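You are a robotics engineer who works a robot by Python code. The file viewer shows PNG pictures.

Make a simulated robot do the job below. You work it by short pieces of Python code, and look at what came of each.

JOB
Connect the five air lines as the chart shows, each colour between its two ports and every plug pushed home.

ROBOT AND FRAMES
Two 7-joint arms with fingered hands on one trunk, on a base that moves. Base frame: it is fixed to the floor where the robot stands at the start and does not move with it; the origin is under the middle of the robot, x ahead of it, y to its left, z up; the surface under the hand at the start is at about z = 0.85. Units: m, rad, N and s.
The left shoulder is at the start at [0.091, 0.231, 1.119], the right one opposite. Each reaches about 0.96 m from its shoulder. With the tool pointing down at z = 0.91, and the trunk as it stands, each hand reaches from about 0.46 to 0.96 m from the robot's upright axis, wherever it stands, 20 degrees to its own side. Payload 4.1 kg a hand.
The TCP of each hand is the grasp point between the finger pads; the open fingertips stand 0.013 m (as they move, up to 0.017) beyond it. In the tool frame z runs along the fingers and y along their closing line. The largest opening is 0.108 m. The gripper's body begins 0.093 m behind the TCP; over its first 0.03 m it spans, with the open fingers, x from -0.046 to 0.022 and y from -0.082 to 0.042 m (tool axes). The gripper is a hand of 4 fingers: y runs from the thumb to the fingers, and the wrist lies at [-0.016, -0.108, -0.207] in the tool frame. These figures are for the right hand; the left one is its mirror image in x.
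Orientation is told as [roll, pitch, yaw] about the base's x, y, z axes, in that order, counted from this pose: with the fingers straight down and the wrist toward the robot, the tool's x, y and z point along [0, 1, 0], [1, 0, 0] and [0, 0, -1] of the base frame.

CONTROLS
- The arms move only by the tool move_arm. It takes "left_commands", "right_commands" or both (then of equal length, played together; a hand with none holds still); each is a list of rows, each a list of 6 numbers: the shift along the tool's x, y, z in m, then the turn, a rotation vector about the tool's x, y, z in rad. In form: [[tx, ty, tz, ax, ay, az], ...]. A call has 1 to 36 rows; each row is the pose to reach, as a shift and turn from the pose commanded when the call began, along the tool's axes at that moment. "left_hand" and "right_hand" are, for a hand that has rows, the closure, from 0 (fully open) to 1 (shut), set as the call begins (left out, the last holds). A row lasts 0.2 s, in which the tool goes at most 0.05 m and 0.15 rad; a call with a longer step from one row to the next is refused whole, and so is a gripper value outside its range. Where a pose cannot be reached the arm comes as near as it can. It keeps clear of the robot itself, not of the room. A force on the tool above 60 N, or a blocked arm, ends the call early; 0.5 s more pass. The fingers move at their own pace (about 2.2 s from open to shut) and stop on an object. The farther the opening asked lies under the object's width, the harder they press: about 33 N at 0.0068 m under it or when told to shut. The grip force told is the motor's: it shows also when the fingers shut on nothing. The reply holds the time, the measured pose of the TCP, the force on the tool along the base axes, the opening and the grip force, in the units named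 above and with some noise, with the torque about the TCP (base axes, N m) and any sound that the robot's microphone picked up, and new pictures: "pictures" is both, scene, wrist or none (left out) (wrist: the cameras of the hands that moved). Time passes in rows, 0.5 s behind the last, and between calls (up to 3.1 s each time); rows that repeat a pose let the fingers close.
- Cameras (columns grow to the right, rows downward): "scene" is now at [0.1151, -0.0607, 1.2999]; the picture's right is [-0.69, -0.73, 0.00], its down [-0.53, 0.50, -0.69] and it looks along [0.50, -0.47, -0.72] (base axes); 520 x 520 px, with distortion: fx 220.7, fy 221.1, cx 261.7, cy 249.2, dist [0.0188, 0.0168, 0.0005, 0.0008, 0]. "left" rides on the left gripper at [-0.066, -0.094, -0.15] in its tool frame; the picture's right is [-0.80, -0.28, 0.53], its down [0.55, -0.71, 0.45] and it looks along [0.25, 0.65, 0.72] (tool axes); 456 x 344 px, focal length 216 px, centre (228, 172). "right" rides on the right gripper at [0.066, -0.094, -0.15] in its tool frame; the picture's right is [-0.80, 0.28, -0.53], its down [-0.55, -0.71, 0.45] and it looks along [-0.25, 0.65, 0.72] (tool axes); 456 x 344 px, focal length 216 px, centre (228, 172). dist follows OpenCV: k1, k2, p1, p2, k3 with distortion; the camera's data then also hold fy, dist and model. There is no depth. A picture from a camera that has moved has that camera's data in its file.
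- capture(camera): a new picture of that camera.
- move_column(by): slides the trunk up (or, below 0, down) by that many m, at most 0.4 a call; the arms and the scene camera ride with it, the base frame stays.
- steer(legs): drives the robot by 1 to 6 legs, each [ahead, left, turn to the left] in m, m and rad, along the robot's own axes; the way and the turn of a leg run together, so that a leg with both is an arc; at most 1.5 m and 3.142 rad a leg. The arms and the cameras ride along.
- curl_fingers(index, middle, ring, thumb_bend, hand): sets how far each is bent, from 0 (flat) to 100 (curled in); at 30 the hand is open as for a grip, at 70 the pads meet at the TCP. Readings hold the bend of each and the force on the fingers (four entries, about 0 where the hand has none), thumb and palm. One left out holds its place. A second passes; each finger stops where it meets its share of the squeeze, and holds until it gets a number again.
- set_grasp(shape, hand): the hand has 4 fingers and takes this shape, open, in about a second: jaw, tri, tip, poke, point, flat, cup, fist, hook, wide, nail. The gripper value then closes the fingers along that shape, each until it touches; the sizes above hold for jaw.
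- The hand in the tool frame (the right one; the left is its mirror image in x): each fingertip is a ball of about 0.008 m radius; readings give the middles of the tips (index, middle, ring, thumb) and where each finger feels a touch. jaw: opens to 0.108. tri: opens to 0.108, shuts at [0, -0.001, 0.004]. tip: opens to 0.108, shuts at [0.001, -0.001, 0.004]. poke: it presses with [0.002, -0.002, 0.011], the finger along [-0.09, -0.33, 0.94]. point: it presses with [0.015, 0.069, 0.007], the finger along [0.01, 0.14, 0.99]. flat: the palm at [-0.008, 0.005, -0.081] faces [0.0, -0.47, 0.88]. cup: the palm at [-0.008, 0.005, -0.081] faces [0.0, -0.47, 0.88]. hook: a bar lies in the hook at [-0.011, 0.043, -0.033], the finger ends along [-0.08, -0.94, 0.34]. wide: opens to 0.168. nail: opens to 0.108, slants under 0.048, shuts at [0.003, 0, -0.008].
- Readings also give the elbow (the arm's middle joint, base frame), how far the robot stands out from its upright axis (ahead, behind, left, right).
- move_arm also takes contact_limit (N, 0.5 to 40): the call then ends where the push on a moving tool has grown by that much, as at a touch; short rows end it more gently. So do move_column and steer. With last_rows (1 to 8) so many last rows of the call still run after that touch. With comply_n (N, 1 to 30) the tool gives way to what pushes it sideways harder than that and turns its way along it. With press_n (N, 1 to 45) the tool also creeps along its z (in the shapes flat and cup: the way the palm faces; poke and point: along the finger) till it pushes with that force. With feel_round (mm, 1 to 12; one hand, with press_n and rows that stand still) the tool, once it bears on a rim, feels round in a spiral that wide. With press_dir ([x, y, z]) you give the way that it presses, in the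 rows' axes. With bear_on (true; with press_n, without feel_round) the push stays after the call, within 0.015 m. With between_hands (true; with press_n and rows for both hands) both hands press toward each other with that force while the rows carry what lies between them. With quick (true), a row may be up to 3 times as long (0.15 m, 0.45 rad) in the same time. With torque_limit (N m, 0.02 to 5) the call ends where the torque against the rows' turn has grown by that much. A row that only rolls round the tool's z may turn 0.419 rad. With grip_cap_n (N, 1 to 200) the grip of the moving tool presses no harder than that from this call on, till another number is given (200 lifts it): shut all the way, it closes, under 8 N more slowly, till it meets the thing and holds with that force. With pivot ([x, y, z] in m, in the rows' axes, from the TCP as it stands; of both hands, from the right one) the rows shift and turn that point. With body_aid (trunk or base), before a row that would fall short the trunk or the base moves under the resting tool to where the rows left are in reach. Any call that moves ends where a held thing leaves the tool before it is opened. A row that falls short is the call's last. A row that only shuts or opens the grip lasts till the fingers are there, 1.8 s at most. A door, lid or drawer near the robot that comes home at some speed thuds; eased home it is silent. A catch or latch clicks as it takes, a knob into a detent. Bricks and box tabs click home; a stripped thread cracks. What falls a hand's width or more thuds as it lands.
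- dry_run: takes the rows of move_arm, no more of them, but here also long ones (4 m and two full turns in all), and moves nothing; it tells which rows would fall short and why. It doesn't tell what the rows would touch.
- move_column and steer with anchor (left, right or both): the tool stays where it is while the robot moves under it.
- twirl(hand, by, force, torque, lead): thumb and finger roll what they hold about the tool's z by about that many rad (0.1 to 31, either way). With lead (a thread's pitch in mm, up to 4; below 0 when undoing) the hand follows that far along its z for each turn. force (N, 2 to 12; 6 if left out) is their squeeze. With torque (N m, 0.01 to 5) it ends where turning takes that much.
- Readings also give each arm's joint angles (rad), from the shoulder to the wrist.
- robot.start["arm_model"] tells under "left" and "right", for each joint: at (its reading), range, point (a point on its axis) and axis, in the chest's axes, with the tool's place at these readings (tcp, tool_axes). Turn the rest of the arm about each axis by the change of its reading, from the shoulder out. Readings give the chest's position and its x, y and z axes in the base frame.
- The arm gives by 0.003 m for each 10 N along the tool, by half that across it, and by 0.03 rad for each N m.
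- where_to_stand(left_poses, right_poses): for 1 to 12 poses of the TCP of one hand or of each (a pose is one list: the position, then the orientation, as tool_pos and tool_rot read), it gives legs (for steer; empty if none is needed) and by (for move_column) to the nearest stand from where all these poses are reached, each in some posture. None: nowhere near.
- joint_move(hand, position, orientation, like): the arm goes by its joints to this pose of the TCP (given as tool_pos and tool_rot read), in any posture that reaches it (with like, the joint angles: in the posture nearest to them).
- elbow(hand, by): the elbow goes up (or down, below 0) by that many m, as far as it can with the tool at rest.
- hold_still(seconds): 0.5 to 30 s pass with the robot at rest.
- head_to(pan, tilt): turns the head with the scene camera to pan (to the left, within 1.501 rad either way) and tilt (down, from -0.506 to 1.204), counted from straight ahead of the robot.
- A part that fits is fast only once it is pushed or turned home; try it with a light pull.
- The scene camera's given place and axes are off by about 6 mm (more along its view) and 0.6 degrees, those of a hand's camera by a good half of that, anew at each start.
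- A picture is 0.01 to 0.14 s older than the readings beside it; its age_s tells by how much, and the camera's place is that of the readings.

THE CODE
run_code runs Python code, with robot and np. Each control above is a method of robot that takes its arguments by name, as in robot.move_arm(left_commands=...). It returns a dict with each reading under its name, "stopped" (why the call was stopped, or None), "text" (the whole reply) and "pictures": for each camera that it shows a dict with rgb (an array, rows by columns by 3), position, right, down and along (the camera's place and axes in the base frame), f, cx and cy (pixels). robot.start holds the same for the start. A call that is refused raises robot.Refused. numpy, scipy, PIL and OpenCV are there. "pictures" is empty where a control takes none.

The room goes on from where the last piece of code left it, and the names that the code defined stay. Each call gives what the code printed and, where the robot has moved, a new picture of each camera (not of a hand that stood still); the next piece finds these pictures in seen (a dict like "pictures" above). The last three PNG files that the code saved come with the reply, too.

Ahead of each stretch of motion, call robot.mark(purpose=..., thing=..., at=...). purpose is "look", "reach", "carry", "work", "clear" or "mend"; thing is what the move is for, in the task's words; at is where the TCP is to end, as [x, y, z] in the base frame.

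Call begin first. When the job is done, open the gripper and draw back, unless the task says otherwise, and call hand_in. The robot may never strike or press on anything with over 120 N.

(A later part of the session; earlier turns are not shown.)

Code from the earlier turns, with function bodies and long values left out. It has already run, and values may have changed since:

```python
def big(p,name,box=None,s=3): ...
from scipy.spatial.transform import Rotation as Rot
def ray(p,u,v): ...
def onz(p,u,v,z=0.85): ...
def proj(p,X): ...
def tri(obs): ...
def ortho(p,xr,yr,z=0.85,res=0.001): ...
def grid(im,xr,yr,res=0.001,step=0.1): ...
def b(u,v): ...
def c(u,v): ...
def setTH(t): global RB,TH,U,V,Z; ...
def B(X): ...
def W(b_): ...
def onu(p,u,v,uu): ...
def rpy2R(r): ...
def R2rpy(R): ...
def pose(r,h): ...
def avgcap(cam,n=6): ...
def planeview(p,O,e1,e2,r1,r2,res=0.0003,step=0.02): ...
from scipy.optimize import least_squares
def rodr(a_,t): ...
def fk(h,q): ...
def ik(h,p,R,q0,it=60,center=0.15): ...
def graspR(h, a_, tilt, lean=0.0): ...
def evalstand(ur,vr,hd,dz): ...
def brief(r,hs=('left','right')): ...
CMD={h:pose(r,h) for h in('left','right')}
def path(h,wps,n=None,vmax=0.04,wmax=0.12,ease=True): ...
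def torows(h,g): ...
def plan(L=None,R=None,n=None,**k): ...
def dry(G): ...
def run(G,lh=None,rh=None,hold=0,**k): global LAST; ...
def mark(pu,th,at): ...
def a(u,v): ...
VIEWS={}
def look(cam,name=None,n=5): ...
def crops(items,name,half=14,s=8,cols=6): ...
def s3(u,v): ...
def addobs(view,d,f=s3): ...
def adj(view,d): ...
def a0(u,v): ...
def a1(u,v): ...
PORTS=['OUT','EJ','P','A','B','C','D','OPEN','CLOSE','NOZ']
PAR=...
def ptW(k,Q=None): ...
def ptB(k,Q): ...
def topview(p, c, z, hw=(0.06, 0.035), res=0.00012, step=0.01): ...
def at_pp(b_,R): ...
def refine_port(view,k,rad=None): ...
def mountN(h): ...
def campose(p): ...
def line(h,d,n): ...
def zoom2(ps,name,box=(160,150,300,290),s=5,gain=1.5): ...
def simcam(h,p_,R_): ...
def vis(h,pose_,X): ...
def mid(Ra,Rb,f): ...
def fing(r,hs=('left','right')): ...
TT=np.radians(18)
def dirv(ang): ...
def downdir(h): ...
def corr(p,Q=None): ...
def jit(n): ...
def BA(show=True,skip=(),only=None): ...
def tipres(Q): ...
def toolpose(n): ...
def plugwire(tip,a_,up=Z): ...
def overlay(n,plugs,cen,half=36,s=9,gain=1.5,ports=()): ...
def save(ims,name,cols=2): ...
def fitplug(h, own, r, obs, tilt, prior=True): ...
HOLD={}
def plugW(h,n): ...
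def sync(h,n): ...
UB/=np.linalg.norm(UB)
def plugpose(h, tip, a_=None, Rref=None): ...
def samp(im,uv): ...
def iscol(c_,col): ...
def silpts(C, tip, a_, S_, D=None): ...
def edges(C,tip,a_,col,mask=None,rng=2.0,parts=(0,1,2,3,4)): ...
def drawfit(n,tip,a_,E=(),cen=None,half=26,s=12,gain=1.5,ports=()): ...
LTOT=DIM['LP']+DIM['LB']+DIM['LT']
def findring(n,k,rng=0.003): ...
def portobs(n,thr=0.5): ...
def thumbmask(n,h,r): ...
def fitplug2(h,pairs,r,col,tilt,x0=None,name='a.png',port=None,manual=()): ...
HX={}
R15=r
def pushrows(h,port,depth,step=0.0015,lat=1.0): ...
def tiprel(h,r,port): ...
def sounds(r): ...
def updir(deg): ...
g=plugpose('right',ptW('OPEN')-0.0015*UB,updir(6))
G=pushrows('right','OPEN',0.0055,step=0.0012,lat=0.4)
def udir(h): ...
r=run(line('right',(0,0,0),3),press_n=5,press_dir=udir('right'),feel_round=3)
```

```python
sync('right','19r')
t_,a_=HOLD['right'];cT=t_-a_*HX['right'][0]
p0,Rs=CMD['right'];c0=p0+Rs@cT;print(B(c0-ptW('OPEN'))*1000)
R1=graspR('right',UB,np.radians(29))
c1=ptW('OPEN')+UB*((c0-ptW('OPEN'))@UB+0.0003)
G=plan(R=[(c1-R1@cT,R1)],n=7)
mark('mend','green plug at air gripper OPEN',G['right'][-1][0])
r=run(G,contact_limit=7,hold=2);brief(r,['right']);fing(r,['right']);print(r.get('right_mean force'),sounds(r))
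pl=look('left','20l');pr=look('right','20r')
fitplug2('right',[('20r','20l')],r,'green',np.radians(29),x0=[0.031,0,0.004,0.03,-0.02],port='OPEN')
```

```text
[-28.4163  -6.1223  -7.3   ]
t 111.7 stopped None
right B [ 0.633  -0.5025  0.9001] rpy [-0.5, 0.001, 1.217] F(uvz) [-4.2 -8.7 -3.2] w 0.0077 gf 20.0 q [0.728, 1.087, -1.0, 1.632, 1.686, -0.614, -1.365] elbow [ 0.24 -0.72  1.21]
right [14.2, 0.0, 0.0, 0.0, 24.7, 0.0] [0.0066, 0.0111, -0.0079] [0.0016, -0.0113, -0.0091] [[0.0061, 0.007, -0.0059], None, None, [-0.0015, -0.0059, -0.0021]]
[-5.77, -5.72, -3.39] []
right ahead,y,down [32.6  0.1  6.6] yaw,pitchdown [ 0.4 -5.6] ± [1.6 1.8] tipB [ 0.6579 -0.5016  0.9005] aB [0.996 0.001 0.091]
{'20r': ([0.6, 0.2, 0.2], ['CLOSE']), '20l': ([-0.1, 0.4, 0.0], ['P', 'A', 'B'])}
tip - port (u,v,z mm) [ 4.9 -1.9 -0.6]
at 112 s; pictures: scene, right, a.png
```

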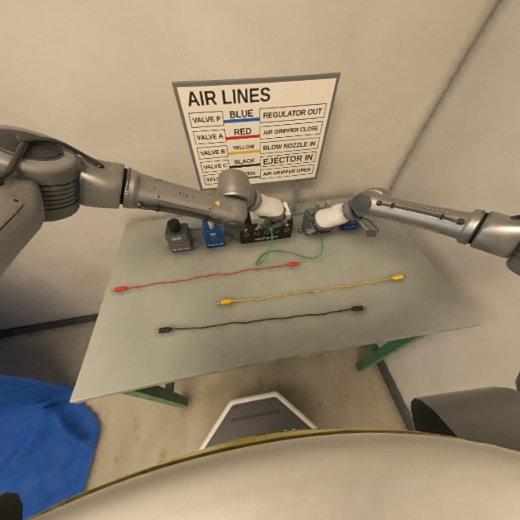

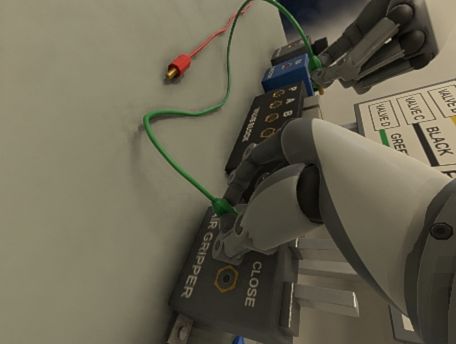

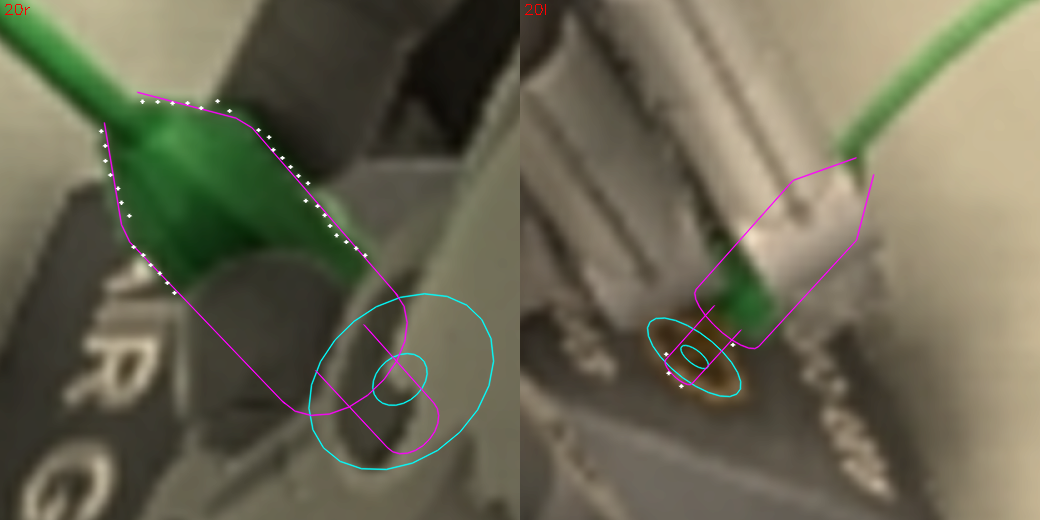

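```python
pl=look('left','20l',12);pr=look('right','20r',8)
for n in('20l','20r'):VIEWS[n]['name']=n
X=ptW('OPEN')
ims=[overlay(n,[],X-0.015*UB,half=24,s=13,gain=1.9) for n in('19l','20l')]+[overlay(n,[],X-0.03*UB,half=24,s=13,gain=1.9) for n in('19r','20r')]
save(ims,'a.png')
ims=[drawfit(n,X+d*UB,UB,half=24,s=13,gain=1.9,cen=X-c_*UB) for d in(0.002,0.006) for n,c_ in(('20l',0.015),('20r',0.03))]
save(ims,'b.png')
```

```text
at 112 s; pictures: a.png, b.png
```

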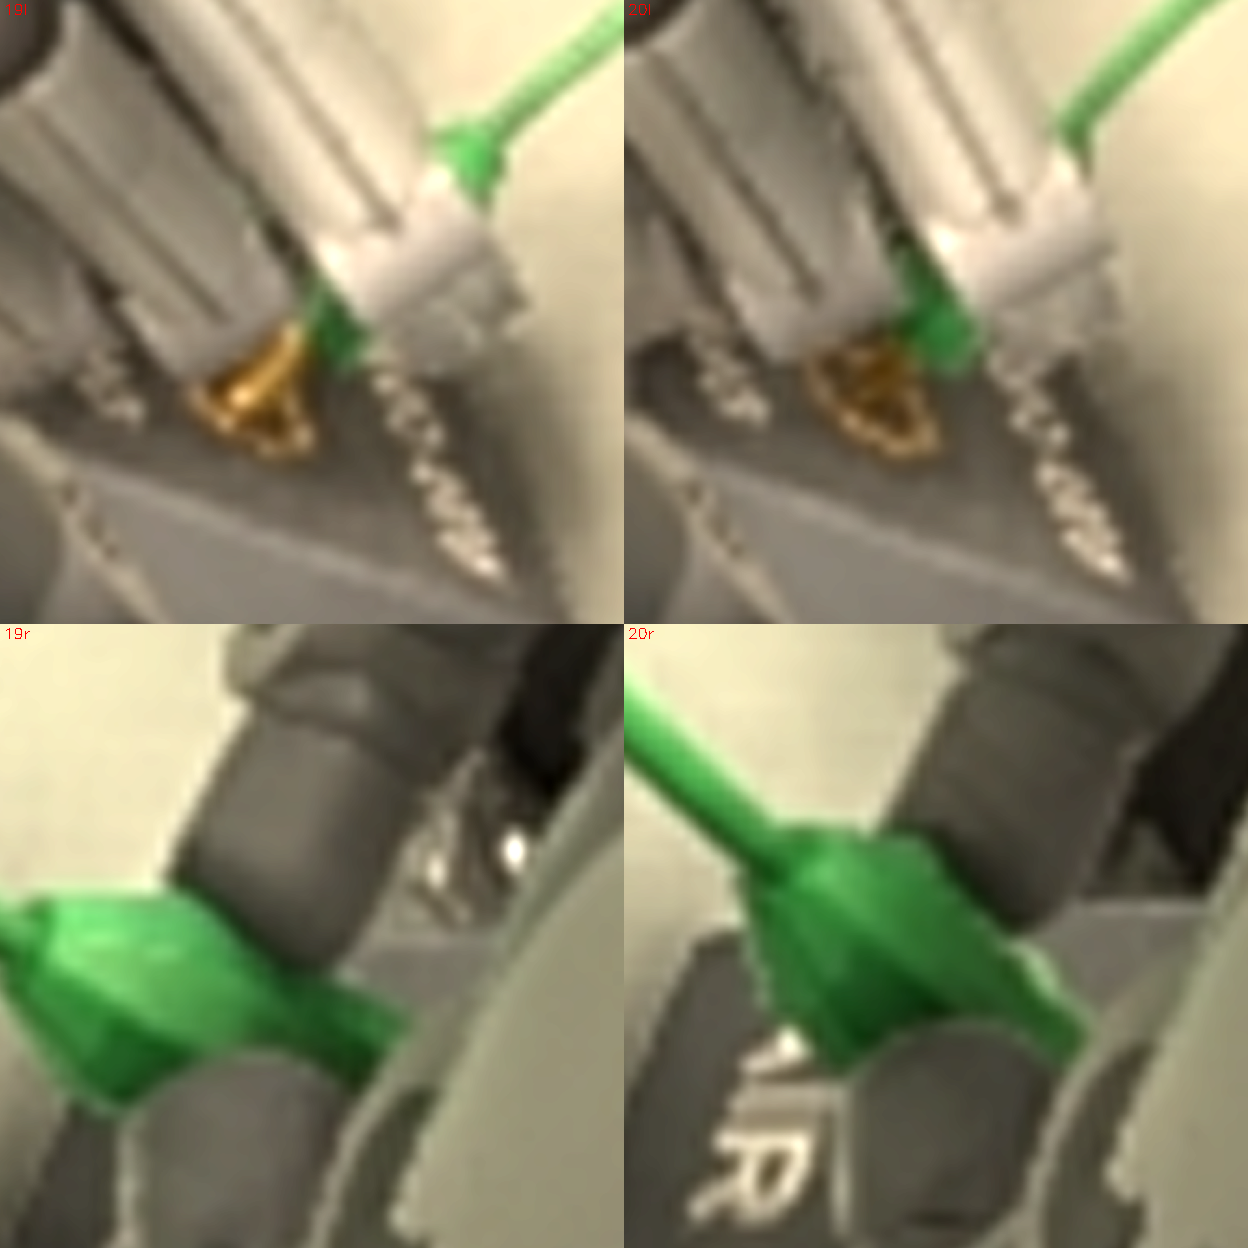

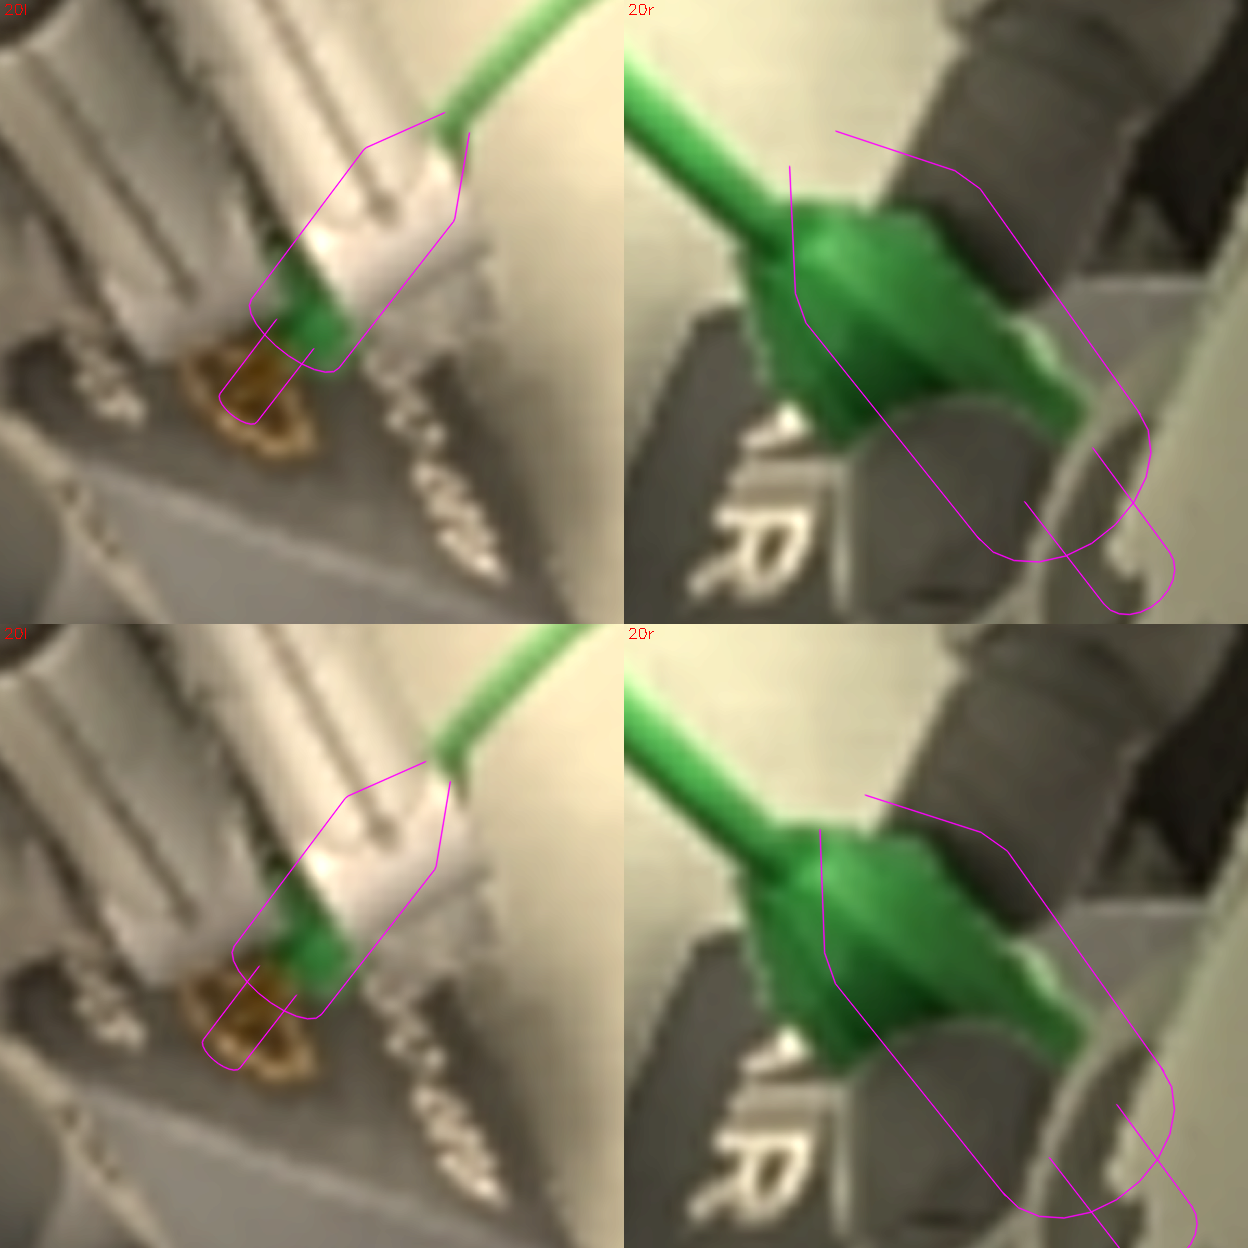

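```python
R20=r
def croppt(n,cen,x,y,half,s): return proj(corr(VIEWS[n]),cen)[0]+np.array([x,y])/s-half
X=ptW('OPEN')
man=[('20l',LTOT,croppt('20l',X-0.015*UB,452,130,24,13),0.3),('20l',0.002,croppt('20l',X-0.015*UB,250,395,24,13),0.6),('20r',LTOT,croppt('20r',X-0.03*UB,770-624,228,24,13),0.6)]
fitplug2('right',[('20r','20l')],r,'green',np.radians(29),x0=[0.031,0,0.004,0.09,-0.05],port='OPEN',manual=man)
t_,a_=HOLD['right'];cT=t_-a_*HX['right'][0];p0,Rs=toolpose('20r');print(cT,B(p0+Rs@cT-X)*1000)
```

```text
right ahead,y,down [31.6 -0.5  5.8] yaw,pitchdown [ 3.2 -2. ] ± [1.3 1.4] tipB [ 0.6569 -0.5008  0.8994] aB [0.998 0.05  0.029]
{'20r': ([0.5, 0.1, 0.3], ['CLOSE']), '20l': ([-0.0, 0.4, -0.1], ['P', 'A', 'B'])}
tip - port (u,v,z mm) [ 3.8 -1.1 -1.8]
[ 0.0069 -0.0006 -0.0034] [-27.7096  -2.6299  -2.69  ]
at 112 s; pictures: a.png
```

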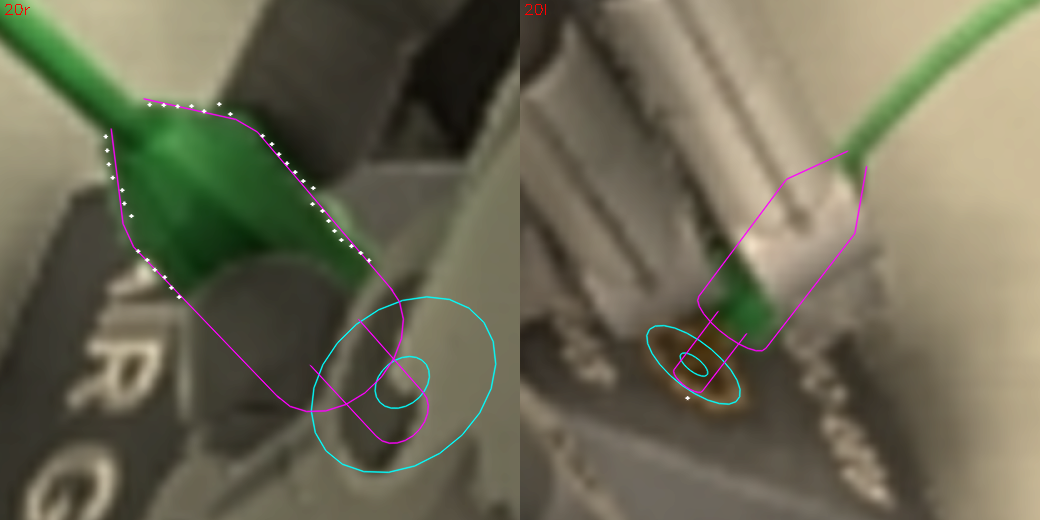

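```python
CMD['right']=toolpose('20r')
def turn(h,pt,rv,shift=(0,0,0),n=3):
    p0,Rs=CMD[h];c_=p0+Rs@pt;out=[]
    for i in range(n):
        f=(i+1)/n;R_=Rot.from_rotvec(W(np.radians(rv))*f).as_matrix()@Rs
        out.append((c_+W(shift)*f-R_@pt,R_))
    return {h:out}
def mf(r,h): return B(r[h+'_mean force']).round(1) if r.get(h+'_mean force') is not None else None
r=run(turn('right',cT,(0,1.5,-5),(0,0.0008,0.0008),n=4),hold=3);brief(r,['right']);fing(r,['right']);print(mf(r,'right'),r['right_wrist_torque'],sounds(r))
pl=look('left','21l',8);pr=look('right','21r')
fitplug2('right',[('21r','21l')],r,'green',np.radians(27.5),x0=[0.0316,0,0.0058,0.11,-0.03],port='OPEN')
```

```text
t 113.6 stopped None
right B [ 0.6334 -0.5009  0.9021] rpy [-0.475, 0.003, 1.125] F(uvz) [-3.6 -2.9 -1.1] w 0.0081 gf 20.3 q [0.735, 1.096, -1.038, 1.669, 1.555, -0.565, -1.155] elbow [ 0.24 -0.72  1.21]
right [15.3, 0.0, 0.0, 0.1, 20.1, 0.0] [0.0066, 0.0111, -0.0079] [0.0017, -0.0111, -0.0084] [[0.0058, 0.0062, -0.0045], None, None, [-0.0003, -0.0053, -0.0025]]
[-3.1 -4.2 -0.8] [-0.02, 0.01, -0.12] []
right ahead,y,down [29.9 -0.9  5.2] yaw,pitchdown [4.4 0.1] ± [1.1 1. ] tipB [ 0.6556 -0.501   0.9007] aB [ 1.    -0.017 -0.005]
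{'21r': ([-0.5, 0.1, -0.5], ['CLOSE']), '21l': ([0.1, 0.4, 0.0], ['P', 'A', 'B'])}
tip - port (u,v,z mm) [ 2.6 -1.3 -0.5]
at 114 s; pictures: scene, right, a.png
```

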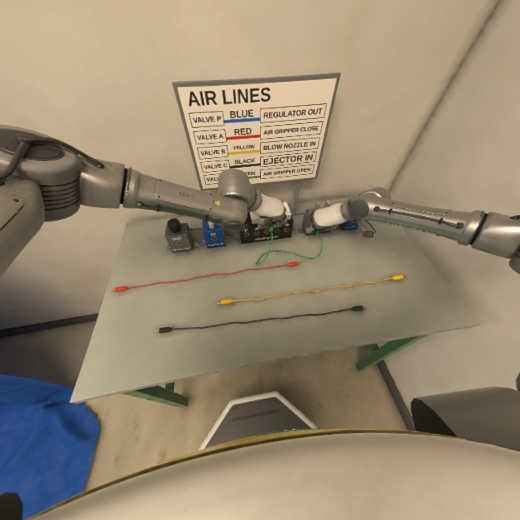

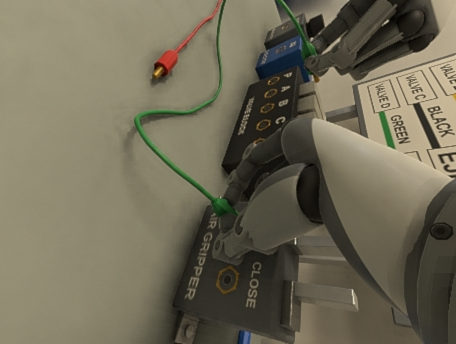

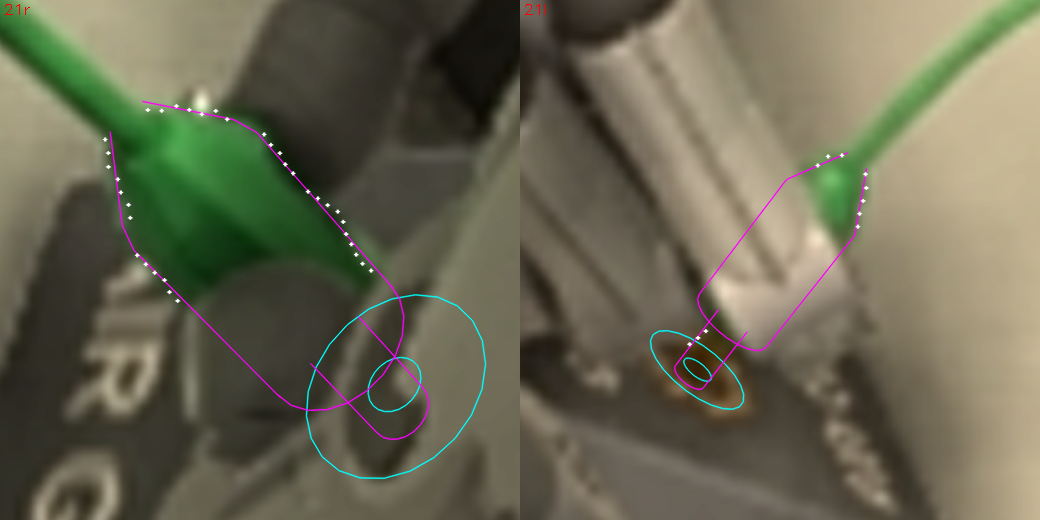

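```python
CMD['right']=toolpose('21r');p0,Rs=CMD['right']
G={'right':[(p0+W(d),Rs) for d in((0,-0.0007,0),(0.0003,-0.0014,-0.0002),(0.0015,-0.0014,-0.0002),(0.003,-0.0014,-0.0002),(0.004,-0.0014,-0.0002))]}
mark('work','green plug into air gripper OPEN',G['right'][-1][0])
r=run(G,hold=3);brief(r,['right']);fing(r,['right']);print(mf(r,'right'),r['right_wrist_torque'],sounds(r))
pl=look('left','22l',8);pr=look('right','22r')
fitplug2('right',[('22r','22l')],r,'green',np.radians(27.5),x0=HX['right'],port='OPEN')
```

```text
t 115.7 stopped None
right B [ 0.6348 -0.5008  0.9027] rpy [-0.475, 0.003, 1.129] F(uvz) [-6.  -2.9  0.4] w 0.0081 gf 20.3 q [0.738, 1.091, -1.033, 1.656, 1.571, -0.572, -1.175] elbow [ 0.24 -0.72  1.21]
right [16.2, 0.0, 0.0, 0.0, 19.4, 0.0] [0.0066, 0.0111, -0.0079] [0.0017, -0.0111, -0.0084] [[0.0066, 0.0068, -0.0049], None, None, [-0.0001, -0.0062, -0.0039]]
[-6.2 -3.1 -0.5] [0.03, 0.04, -0.07] []
right ahead,y,down [29.8 -1.   4.9] yaw,pitchdown [ 6.2 -1.7] ± [0.9 0.9] tipB [ 0.6574 -0.5009  0.9015] aB [1.    0.018 0.025]
{'22r': ([-0.8, 0.2, -1.0], ['CLOSE']), '22l': ([-0.5, -0.7, -0.1], ['P', 'A', 'B'])}
tip - port (u,v,z mm) [ 4.4 -1.2  0.4]
at 116 s; pictures: scene, a.png
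```

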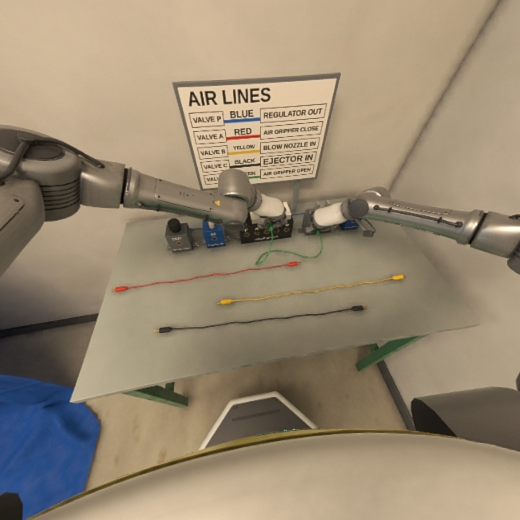

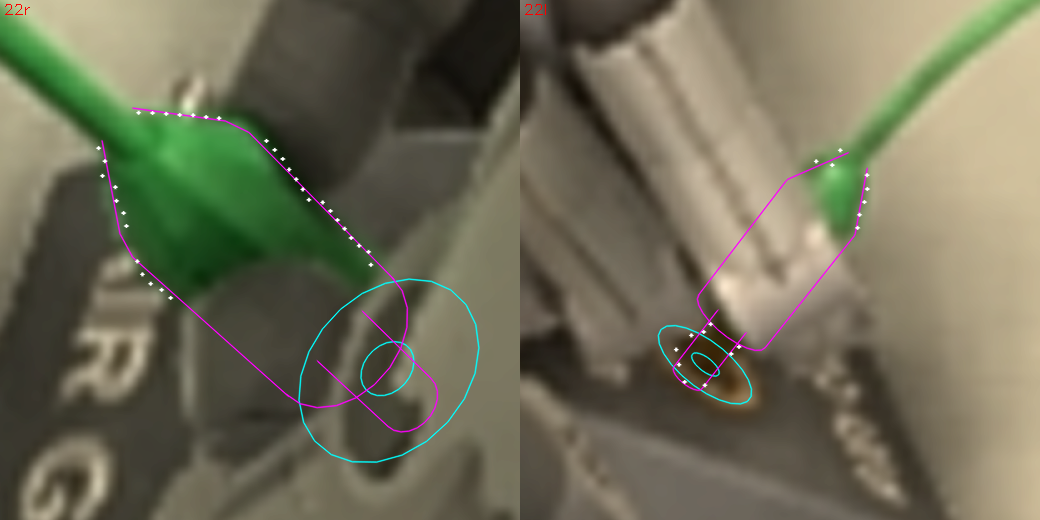

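```python
CMD['right']=toolpose('22r');p0,Rs=CMD['right']
G={'right':[(p0+W((0,-0.0012*min(1,(i+1)/3),0)),Rs) for i in range(8)]}
r=run(G,press_n=10,press_dir=udir('right'));brief(r,['right']);fing(r,['right']);print(mf(r,'right'),r['right_wrist_torque'],sounds(r))
print([l for l in r['text'].split('\n') if not l.startswith(('left_','right_'))][:3])
pl=look('left','23l',8);pr=look('right','23r')
fitplug2('right',[('23r','23l')],r,'green',np.radians(27.5),x0=HX['right'],port='OPEN')
```

```text
t 117.8 stopped None
right B [ 0.6371 -0.5021  0.9009] rpy [-0.475, 0.005, 1.128] F(uvz) [-9.2 -3.7  0.6] w 0.008 gf 19.5 q [0.742, 1.082, -1.031, 1.639, 1.583, -0.579, -1.187] elbow [ 0.24 -0.72  1.21]
right [16.8, 0.0, 0.0, 0.0, 19.8, 0.1] [0.0066, 0.0111, -0.0079] [0.0017, -0.0111, -0.0084] [[0.006, 0.0072, -0.0043], None, None, [-0.0005, -0.0065, -0.0015]]
[-8.7 -2.9  0.3] [-0.01, -0.01, -0.09] []
['t: 117.8', "right joints allow a turn about the tool's z of: [2.094, -3.84]", 'trunk travel left (down, up): [-0.831, 0.109]']
right ahead,y,down [29.7 -0.9  5.3] yaw,pitchdown [ 4.6 -1.7] ± [1. 1.] tipB [ 0.6591 -0.5022  0.9017] aB [ 1.    -0.012  0.024]
{'23r': ([-0.8, 0.2, -0.5], ['CLOSE']), '23l': ([-0.5, -0.7, -0.2], ['P', 'A', 'B'])}
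tip - port (u,v,z mm) [ 6.1 -2.5  0.6]
at 118 s; pictures: scene, a.png
```

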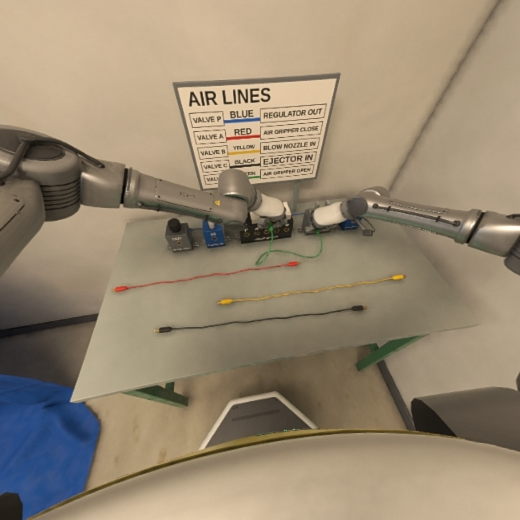

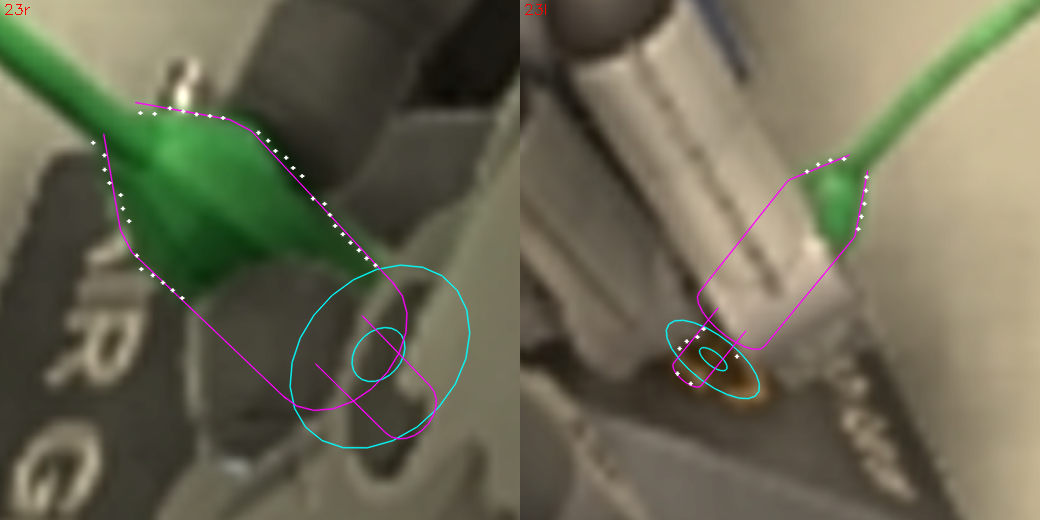

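```python
CMD['right']=toolpose('23r');p0,Rs=CMD['right']
r=run(line('right',(0,0,0),8),press_n=16,press_dir=udir('right'));brief(r,['right']);fing(r,['right']);print(mf(r,'right'),r['right_wrist_torque'],sounds(r))
print([l for l in r['text'].split('\n') if not l.startswith(('left_','right_'))][:3])
pl=look('left','24l',8);pr=look('right','24r')
fitplug2('right',[('24r','24l')],r,'green',np.radians(27.5),x0=HX['right'],port='OPEN')
```

```text
t 119.9 stopped None
right B [ 0.6433 -0.5011  0.9023] rpy [-0.475, 0.003, 1.129] F(uvz) [-11.8  -2.1   1.6] w 0.0087 gf 20.3 q [0.75, 1.072, -1.026, 1.618, 1.597, -0.59, -1.204] elbow [ 0.25 -0.72  1.21]
right [17.3, 0.0, 0.0, 0.0, 19.1, 0.1] [0.0066, 0.0111, -0.0079] [0.0017, -0.0111, -0.0084] [[0.0058, 0.0075, -0.0052], None, None, [0.0013, -0.0063, -0.002]]
[-12.9  -2.5   0.7] [-0.03, -0.02, -0.08] []
['t: 119.9', "right joints allow a turn about the tool's z of: [2.094, -2.967]", 'trunk travel left (down, up): [-0.831, 0.109]']
right ahead,y,down [25.9 -1.   5.4] yaw,pitchdown [ 5.3 -3.3] ± [0.9 1. ] tipB [ 0.6611 -0.5013  0.9034] aB [0.999 0.001 0.052]
{'24r': ([-0.3, 0.1, -0.4], ['CLOSE']), '24l': ([-0.6, -0.5, -0.0], ['P', 'A', 'B'])}
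tip - port (u,v,z mm) [ 8.1 -1.6  2.2]
at 120 s; pictures: scene, right, a.png
```

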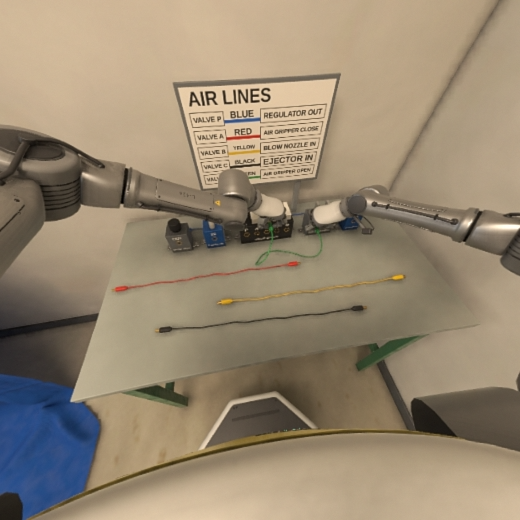

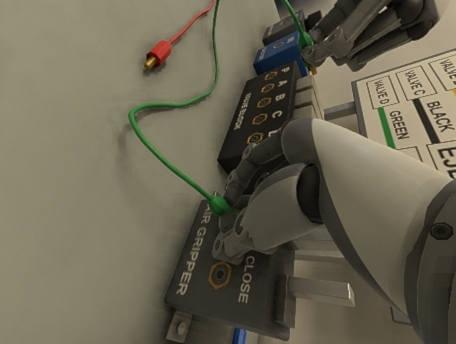

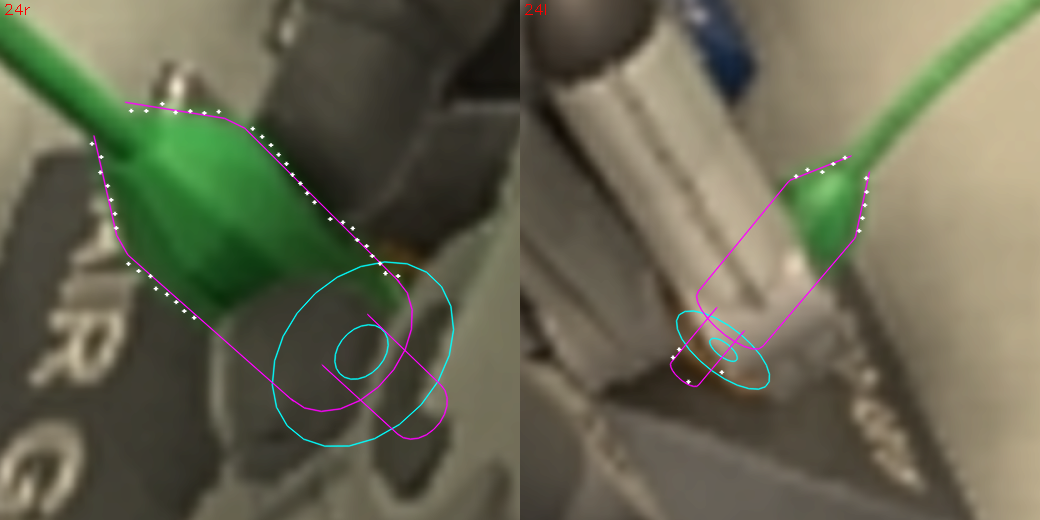

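```python
CMD['right']=toolpose('24r')
r=run(line('right',(0,0,0),3),rh=1.0,grip_cap_n=200);brief(r,['right']);fing(r,['right']);print(mf(r,'right'))
CMD['right']=pose(r,'right')
r=run(line('right',(0,0,0),5),press_n=22,press_dir=udir('right'));brief(r,['right']);fing(r,['right']);print(mf(r,'right'),r['right_wrist_torque'],sounds(r))
print([l for l in r['text'].split('\n') if not l.startswith(('left_','right_'))][:3])
pl=look('left','25l',8);pr=look('right','25r')
fitplug2('right',[('25r','25l')],r,'green',np.radians(27.5),x0=HX['right'],port='OPEN')
```

```text
t 121.1 stopped None
right B [ 0.6433 -0.4989  0.9032] rpy [-0.474, 0.001, 1.134] F(uvz) [-10.    2.7   1.6] w 0.0063 gf 32.8 q [0.75, 1.072, -1.025, 1.62, 1.602, -0.593, -1.213] elbow [ 0.25 -0.72  1.21]
right [31.4, 0.0, 0.0, 0.1, 28.2, 0.0] [0.0033, 0.0114, -0.0077] [0.0017, -0.012, -0.0079] [[-0.001, 0.007, -0.0022], None, None, [-0.0001, -0.0064, -0.0012]]
[-11.3   1.4   1.1]
t 122.6 stopped None
right B [ 0.6473 -0.4994  0.9033] rpy [-0.474, 0.001, 1.136] F(uvz) [-18.   -1.3   6.1] w 0.0064 gf 33.3 q [0.759, 1.058, -1.019, 1.593, 1.618, -0.606, -1.23] elbow [ 0.25 -0.71  1.21]
right [30.1, 1.2, 0.1, 0.1, 31.2, 0.0] [0.0033, 0.0114, -0.0077] [0.0026, -0.0101, -0.0088] [[0.0021, 0.0076, -0.0014], [-0.0178, 0.0271, -0.0291], None, [0.0023, -0.0059, 0.0001]]
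[-15.    0.8   3.6] [0.0, -0.04, 0.1] ['heard: snap']
['t: 122.6', "right joints allow a turn about the tool's z of: [2.094, -2.793]", 'trunk travel left (down, up): [-0.831, 0.109]']
right ahead,y,down [24.5 -1.   7.2] yaw,pitchdown [ 1.  -3.5] ± [2.2 2.6] tipB [ 0.6648 -0.5014  0.9033] aB [ 0.996 -0.068  0.055]
{'25r': ([0.0, 0.9, -0.5], ['D', 'CLOSE']), '25l': ([-0.5, 1.1, -0.2], ['P', 'A', 'B'])}
tip - port (u,v,z mm) [11.8 -1.7  2.2]
at 123 s; pictures: scene, right, a.png
```

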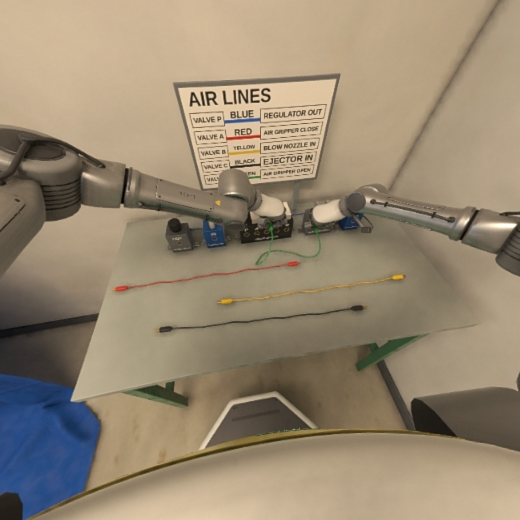

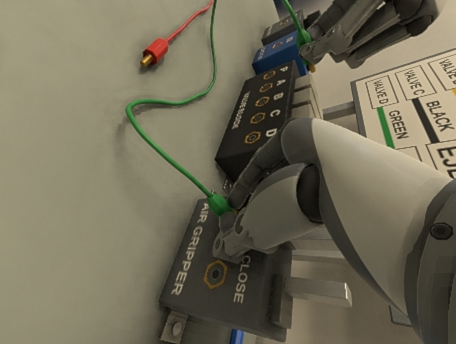

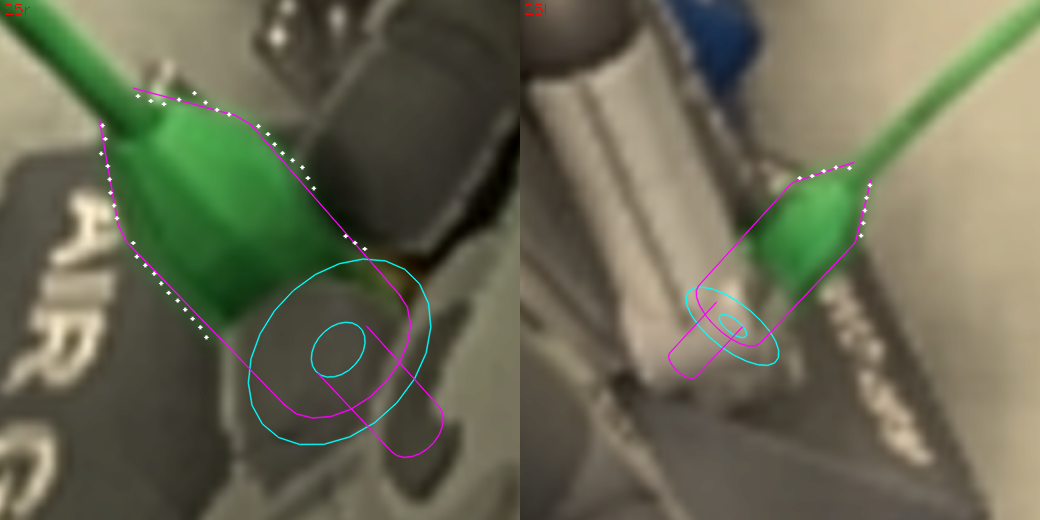

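```python
CMD['right']=toolpose('25r')
mark('work','green plug in air gripper OPEN, light pull',CMD['right'][0]-0.003*UB)
r=run(line('right',(0,0,0),6),press_n=4,press_dir=[-x for x in udir('right')]);brief(r,['right']);fing(r,['right']);print(mf(r,'right'),sounds(r))
mark('clear','green plug in air gripper OPEN',CMD['right'][0])
r=run(line('right',(0,0,0),1),rh=0.74);brief(r,['right']);fing(r,['right']);print(sounds(r))
pl=look('left','26l',8);pr=look('right','26r')
for n in('26l','26r'):VIEWS[n]['name']=n
X=ptW('OPEN')
save([drawfit(n,X+0.0125*UB,UB,half=26,s=12,gain=1.7,cen=X-0.015*UB,ports=['OPEN']) for n in('26l','26r')],'a.png')
```

```text
t 124.3 stopped None
right B [ 0.6456 -0.5004  0.9047] rpy [-0.484, 0.001, 1.131] F(uvz) [ 5.5 -0.1  4.4] w 0.0043 gf 33.0 q [0.747, 1.075, -1.018, 1.627, 1.595, -0.588, -1.208] elbow [ 0.25 -0.72  1.21]
right [24.9, 0.0, 0.1, 0.0, 24.9, 0.0] [0.0029, 0.0103, -0.0077] [0.0017, -0.0095, -0.0076] [[0.0028, 0.0083, 0.0002], None, None, [0.0056, -0.0057, 0.0009]]
[ 3.5 -0.   3.9] []
t 126.3 stopped None
right B [ 0.6452 -0.5003  0.9049] rpy [-0.482, -0.001, 1.131] F(uvz) [ 0.3 -0.2  0.1] w 0.0296 gf 0.0 q [0.747, 1.075, -1.016, 1.625, 1.597, -0.59, -1.21] elbow [ 0.25 -0.72  1.21]
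right [0.0, 0.0, 0.1, 0.1, 0.0, 0.0] [0.0027, 0.0217, -0.0076] [0.0007, -0.0233, -0.0091] None
[]
at 126 s; pictures: scene, right, a.png
```

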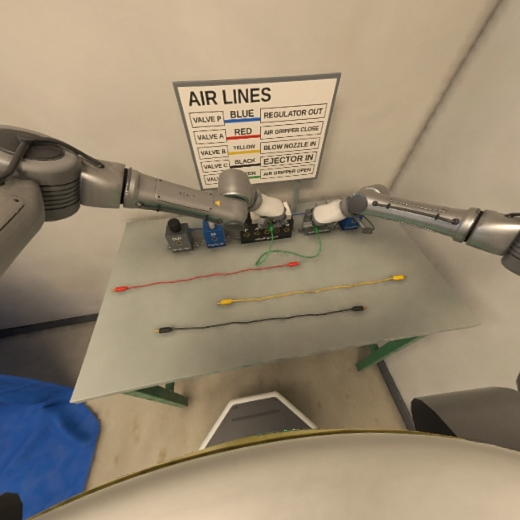

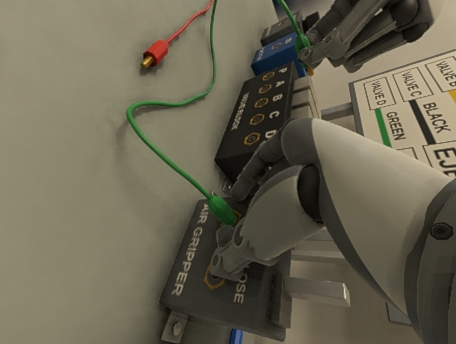

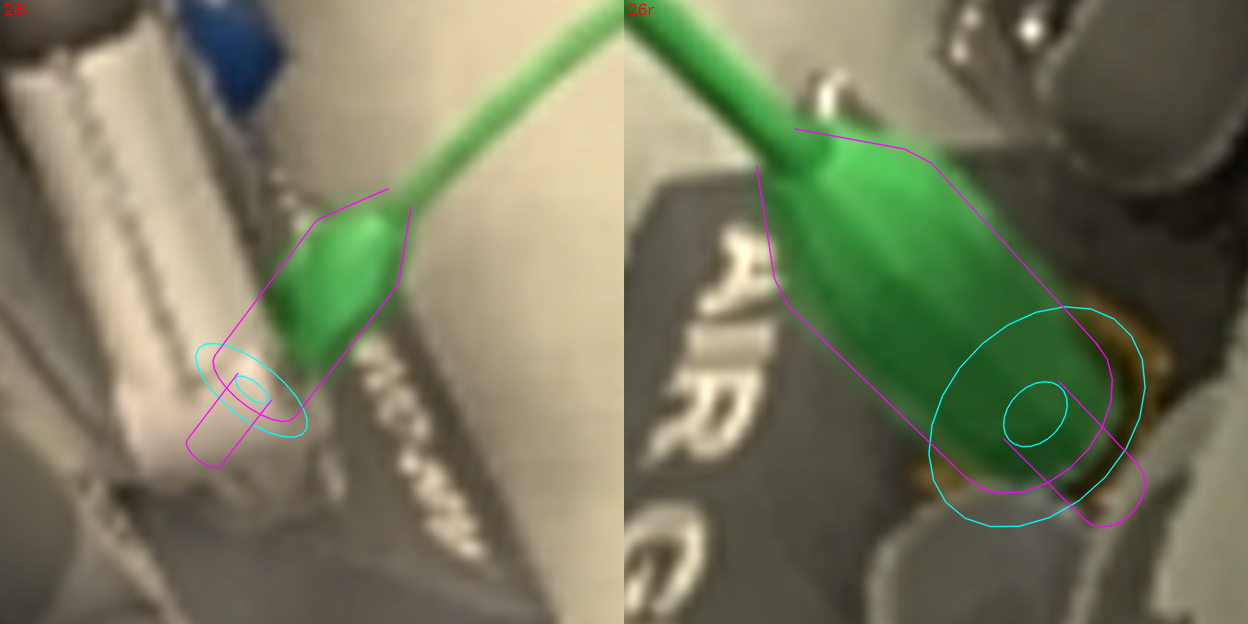

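```python
def fitfree(views,col,tip0,a0,name='a.png',fixz=None,parts=(0,1,2,3,4),masks={},port=None,jitter=True,quiet=False,half=26,s=10):
    a0=np.array(a0,float);e1=np.cross(Z,a0);e1/=np.linalg.norm(e1)
    for v in views:
        VIEWS[v]['name']=v
        for i in range(3):PAR[f'j{v}_{i}']=0.
        po=portobs(v) if jitter else []
        if po:
            C=corr(VIEWS[v])
            j=least_squares(lambda j:np.r_[j/0.0007,np.ravel([(proj(dict(C,position=C['position']+j),ptW(k))[0]-uv)/0.35 for k,uv,_ in po])],np.zeros(3),x_scale=0.001,loss='soft_l1').x
            for i in range(3):PAR[f'j{v}_{i}']=j[i]
    C={v:corr(VIEWS[v]) for v in views}
    def mk(z):
        a_=a0+z[3]*e1+z[4]*Z;a_/=np.linalg.norm(a_);return tip0-0.025*a0+z[:3]+0.025*a_,a_
    z=np.zeros(5)
    for it in range(6):
        ES={v:edges(C[v],*mk(z),col,masks.get(v),2.6 if it<3 else 1.2,parts) for v in views}
        def f(z):
            t,a_=mk(z);res=list(z[:3]/0.01)+list(z[3:]/0.2)
            if fixz is not None: res+=[(t[2]-fixz)/0.0001,z[4]/0.002]
            for v in views:
                if ES[v]:
                    P=silpts(C[v],t,a_,[e[0] for e in ES[v]]);res+=[(p-e[1])@e[2]/0.5 for p,e in zip(P,ES[v])]
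            return res
        s_=least_squares(f,z,loss='soft_l1',x_scale=[.001,.001,.001,.03,.03]);z=s_.x
    t,a_=mk(z)
    if not quiet: print('tip',B(t),'a',B(a_).round(3),'yaw',round(np.degrees(np.arctan2(a_@V,a_@U)),1),'n',[len(e) for e in ES.values()],'rms',np.std(s_.fun).round(2),(B(t-ptW(port))*1000).round(1) if port else '')
    ims=[drawfit(v,t,a_,ES[v],ports=[port] if port else (),half=half,s=s) for v in views]
    if name: save(ims,name,len(ims))
    return t,a_,ims
fitfree(['26r','26l'],'green',X+0.0125*UB,UB,parts=(1,2,4),port='OPEN',name='b.png')
CMD['right']=toolpose('26r');CMD['left']=toolpose('26l')
T36=np.radians(36)
RRi=graspR('right',UB,T36);RLi=graspR('left',UB,T36)
p0,Rs=CMD['right']
G=plan(R=[(p0+W((-0.012,0,0.028)),Rs),at_pp((0.605,-0.525,0.975),graspR('right',UB,np.radians(30)))],
       L=[at_pp((0.607,-0.315,0.93),graspR('left',U,TT)),at_pp((0.610,-0.315,0.8645),graspR('left',U,TT))],vmax=0.02)
print(dry(G))
for b_ in[(0.605,-0.525,0.975),(0.605,-0.525,0.955),(0.605,-0.525,0.94)]:
  print({k:vis('right',at_pp(b_,graspR('right',UB,np.radians(30))),ptW(k)) for k in PORTS})
```

```text
tip [ 0.6646 -0.5002  0.9018] a [ 0.999 -0.028  0.024] yaw -1.6 n [56, 27] rms 0.76 [11.6 -0.5  0.7]
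every row is in reach
left fingertips at the last pose, as now bent (base frame): [[0.461, -0.516, 0.864], [0.46, -0.499, 0.92], [0.475, -0.502, 0.934], [0.469, -0.493, 0.865]]
right fingertips at the last pose, as now bent (base frame): [[0.393, -0.678, 0.97], [0.373, -0.698, 1.013], [0.382, -0.706, 1.03], [0.379, -0.721, 0.972]]
{'OUT': 61, 'EJ': 48, 'P': 39, 'A': 35, 'B': 29, 'C': 23, 'D': 19, 'OPEN': 7, 'CLOSE': 32, 'NOZ': -60}
{'OUT': 58, 'EJ': 46, 'P': 34, 'A': 30, 'B': 24, 'C': 18, 'D': 11, 'OPEN': -5, 'CLOSE': 23, 'NOZ': -73}
{'OUT': 56, 'EJ': 45, 'P': 30, 'A': 26, 'B': 20, 'C': 13, 'D': 5, 'OPEN': -16, 'CLOSE': 19, 'NOZ': -83}
at 126 s; pictures: scene, b.png
```

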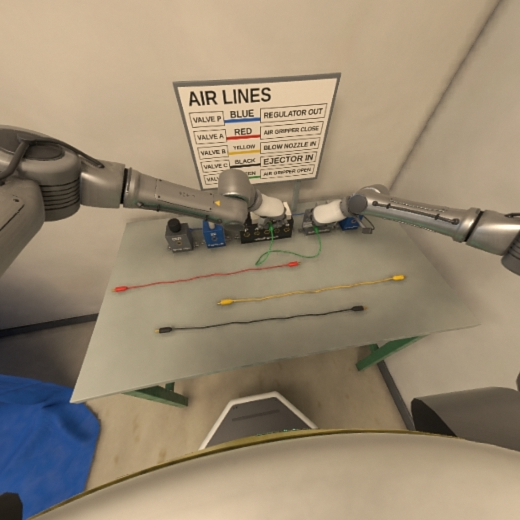

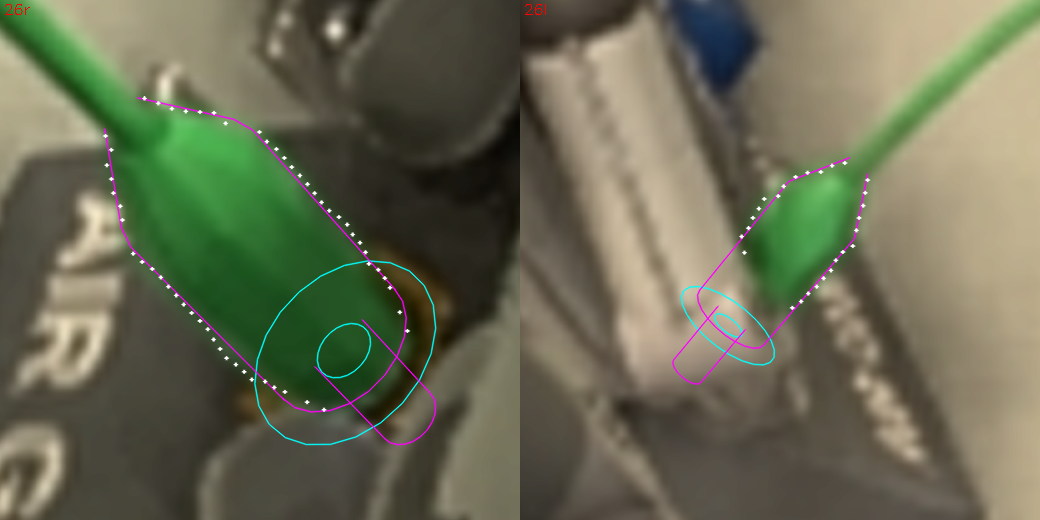

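```python
G=plan(R=[(p0+W((-0.012,0,0.028)),Rs),at_pp((0.605,-0.525,0.968),graspR('right',UB,np.radians(30)))],
       L=[at_pp((0.607,-0.315,0.93),graspR('left',U,TT)),at_pp((0.610,-0.315,0.8645),graspR('left',U,TT))],vmax=0.02)
mark('mend','green line left plug, new grip',G['left'][-1][0])
r=run(G);brief(r);fing(r,['left'])
pl=look('left','27l');pr=look('right','27r');R27=r
big(pl,'a.png',s=2);big(pr,'b.png',s=3)
```

```text
t 128.7 stopped None
left B [ 0.616  -0.3151  0.8553] rpy [0.318, -0.002, -1.919] F(uvz) [0.5 0.3 0.2] w 0.0105 gf 9.1 q [1.29, 0.318, -1.81, 1.34, 0.96, -0.307, 0.079] elbow [0.42 0.06 1.22]
right B [ 0.6087 -0.5241  0.9575] rpy [-0.523, 0.005, 1.22] F(uvz) [-1.2  0.4  0.3] w 0.0296 gf 0.1 q [0.698, 1.236, -0.935, 1.792, 1.71, -0.627, -1.323] elbow [ 0.21 -0.75  1.25]
left [7.6, 0.1, 0.1, 0.0, 7.4, 0.0] [-0.0018, 0.013, -0.0086] [-0.0018, -0.0127, -0.0096] [[-0.0017, 0.0074, -0.0085], None, None, [-0.0001, -0.0059, -0.0079]]
at 129 s; pictures: scene, right, left, a.png, b.png
```

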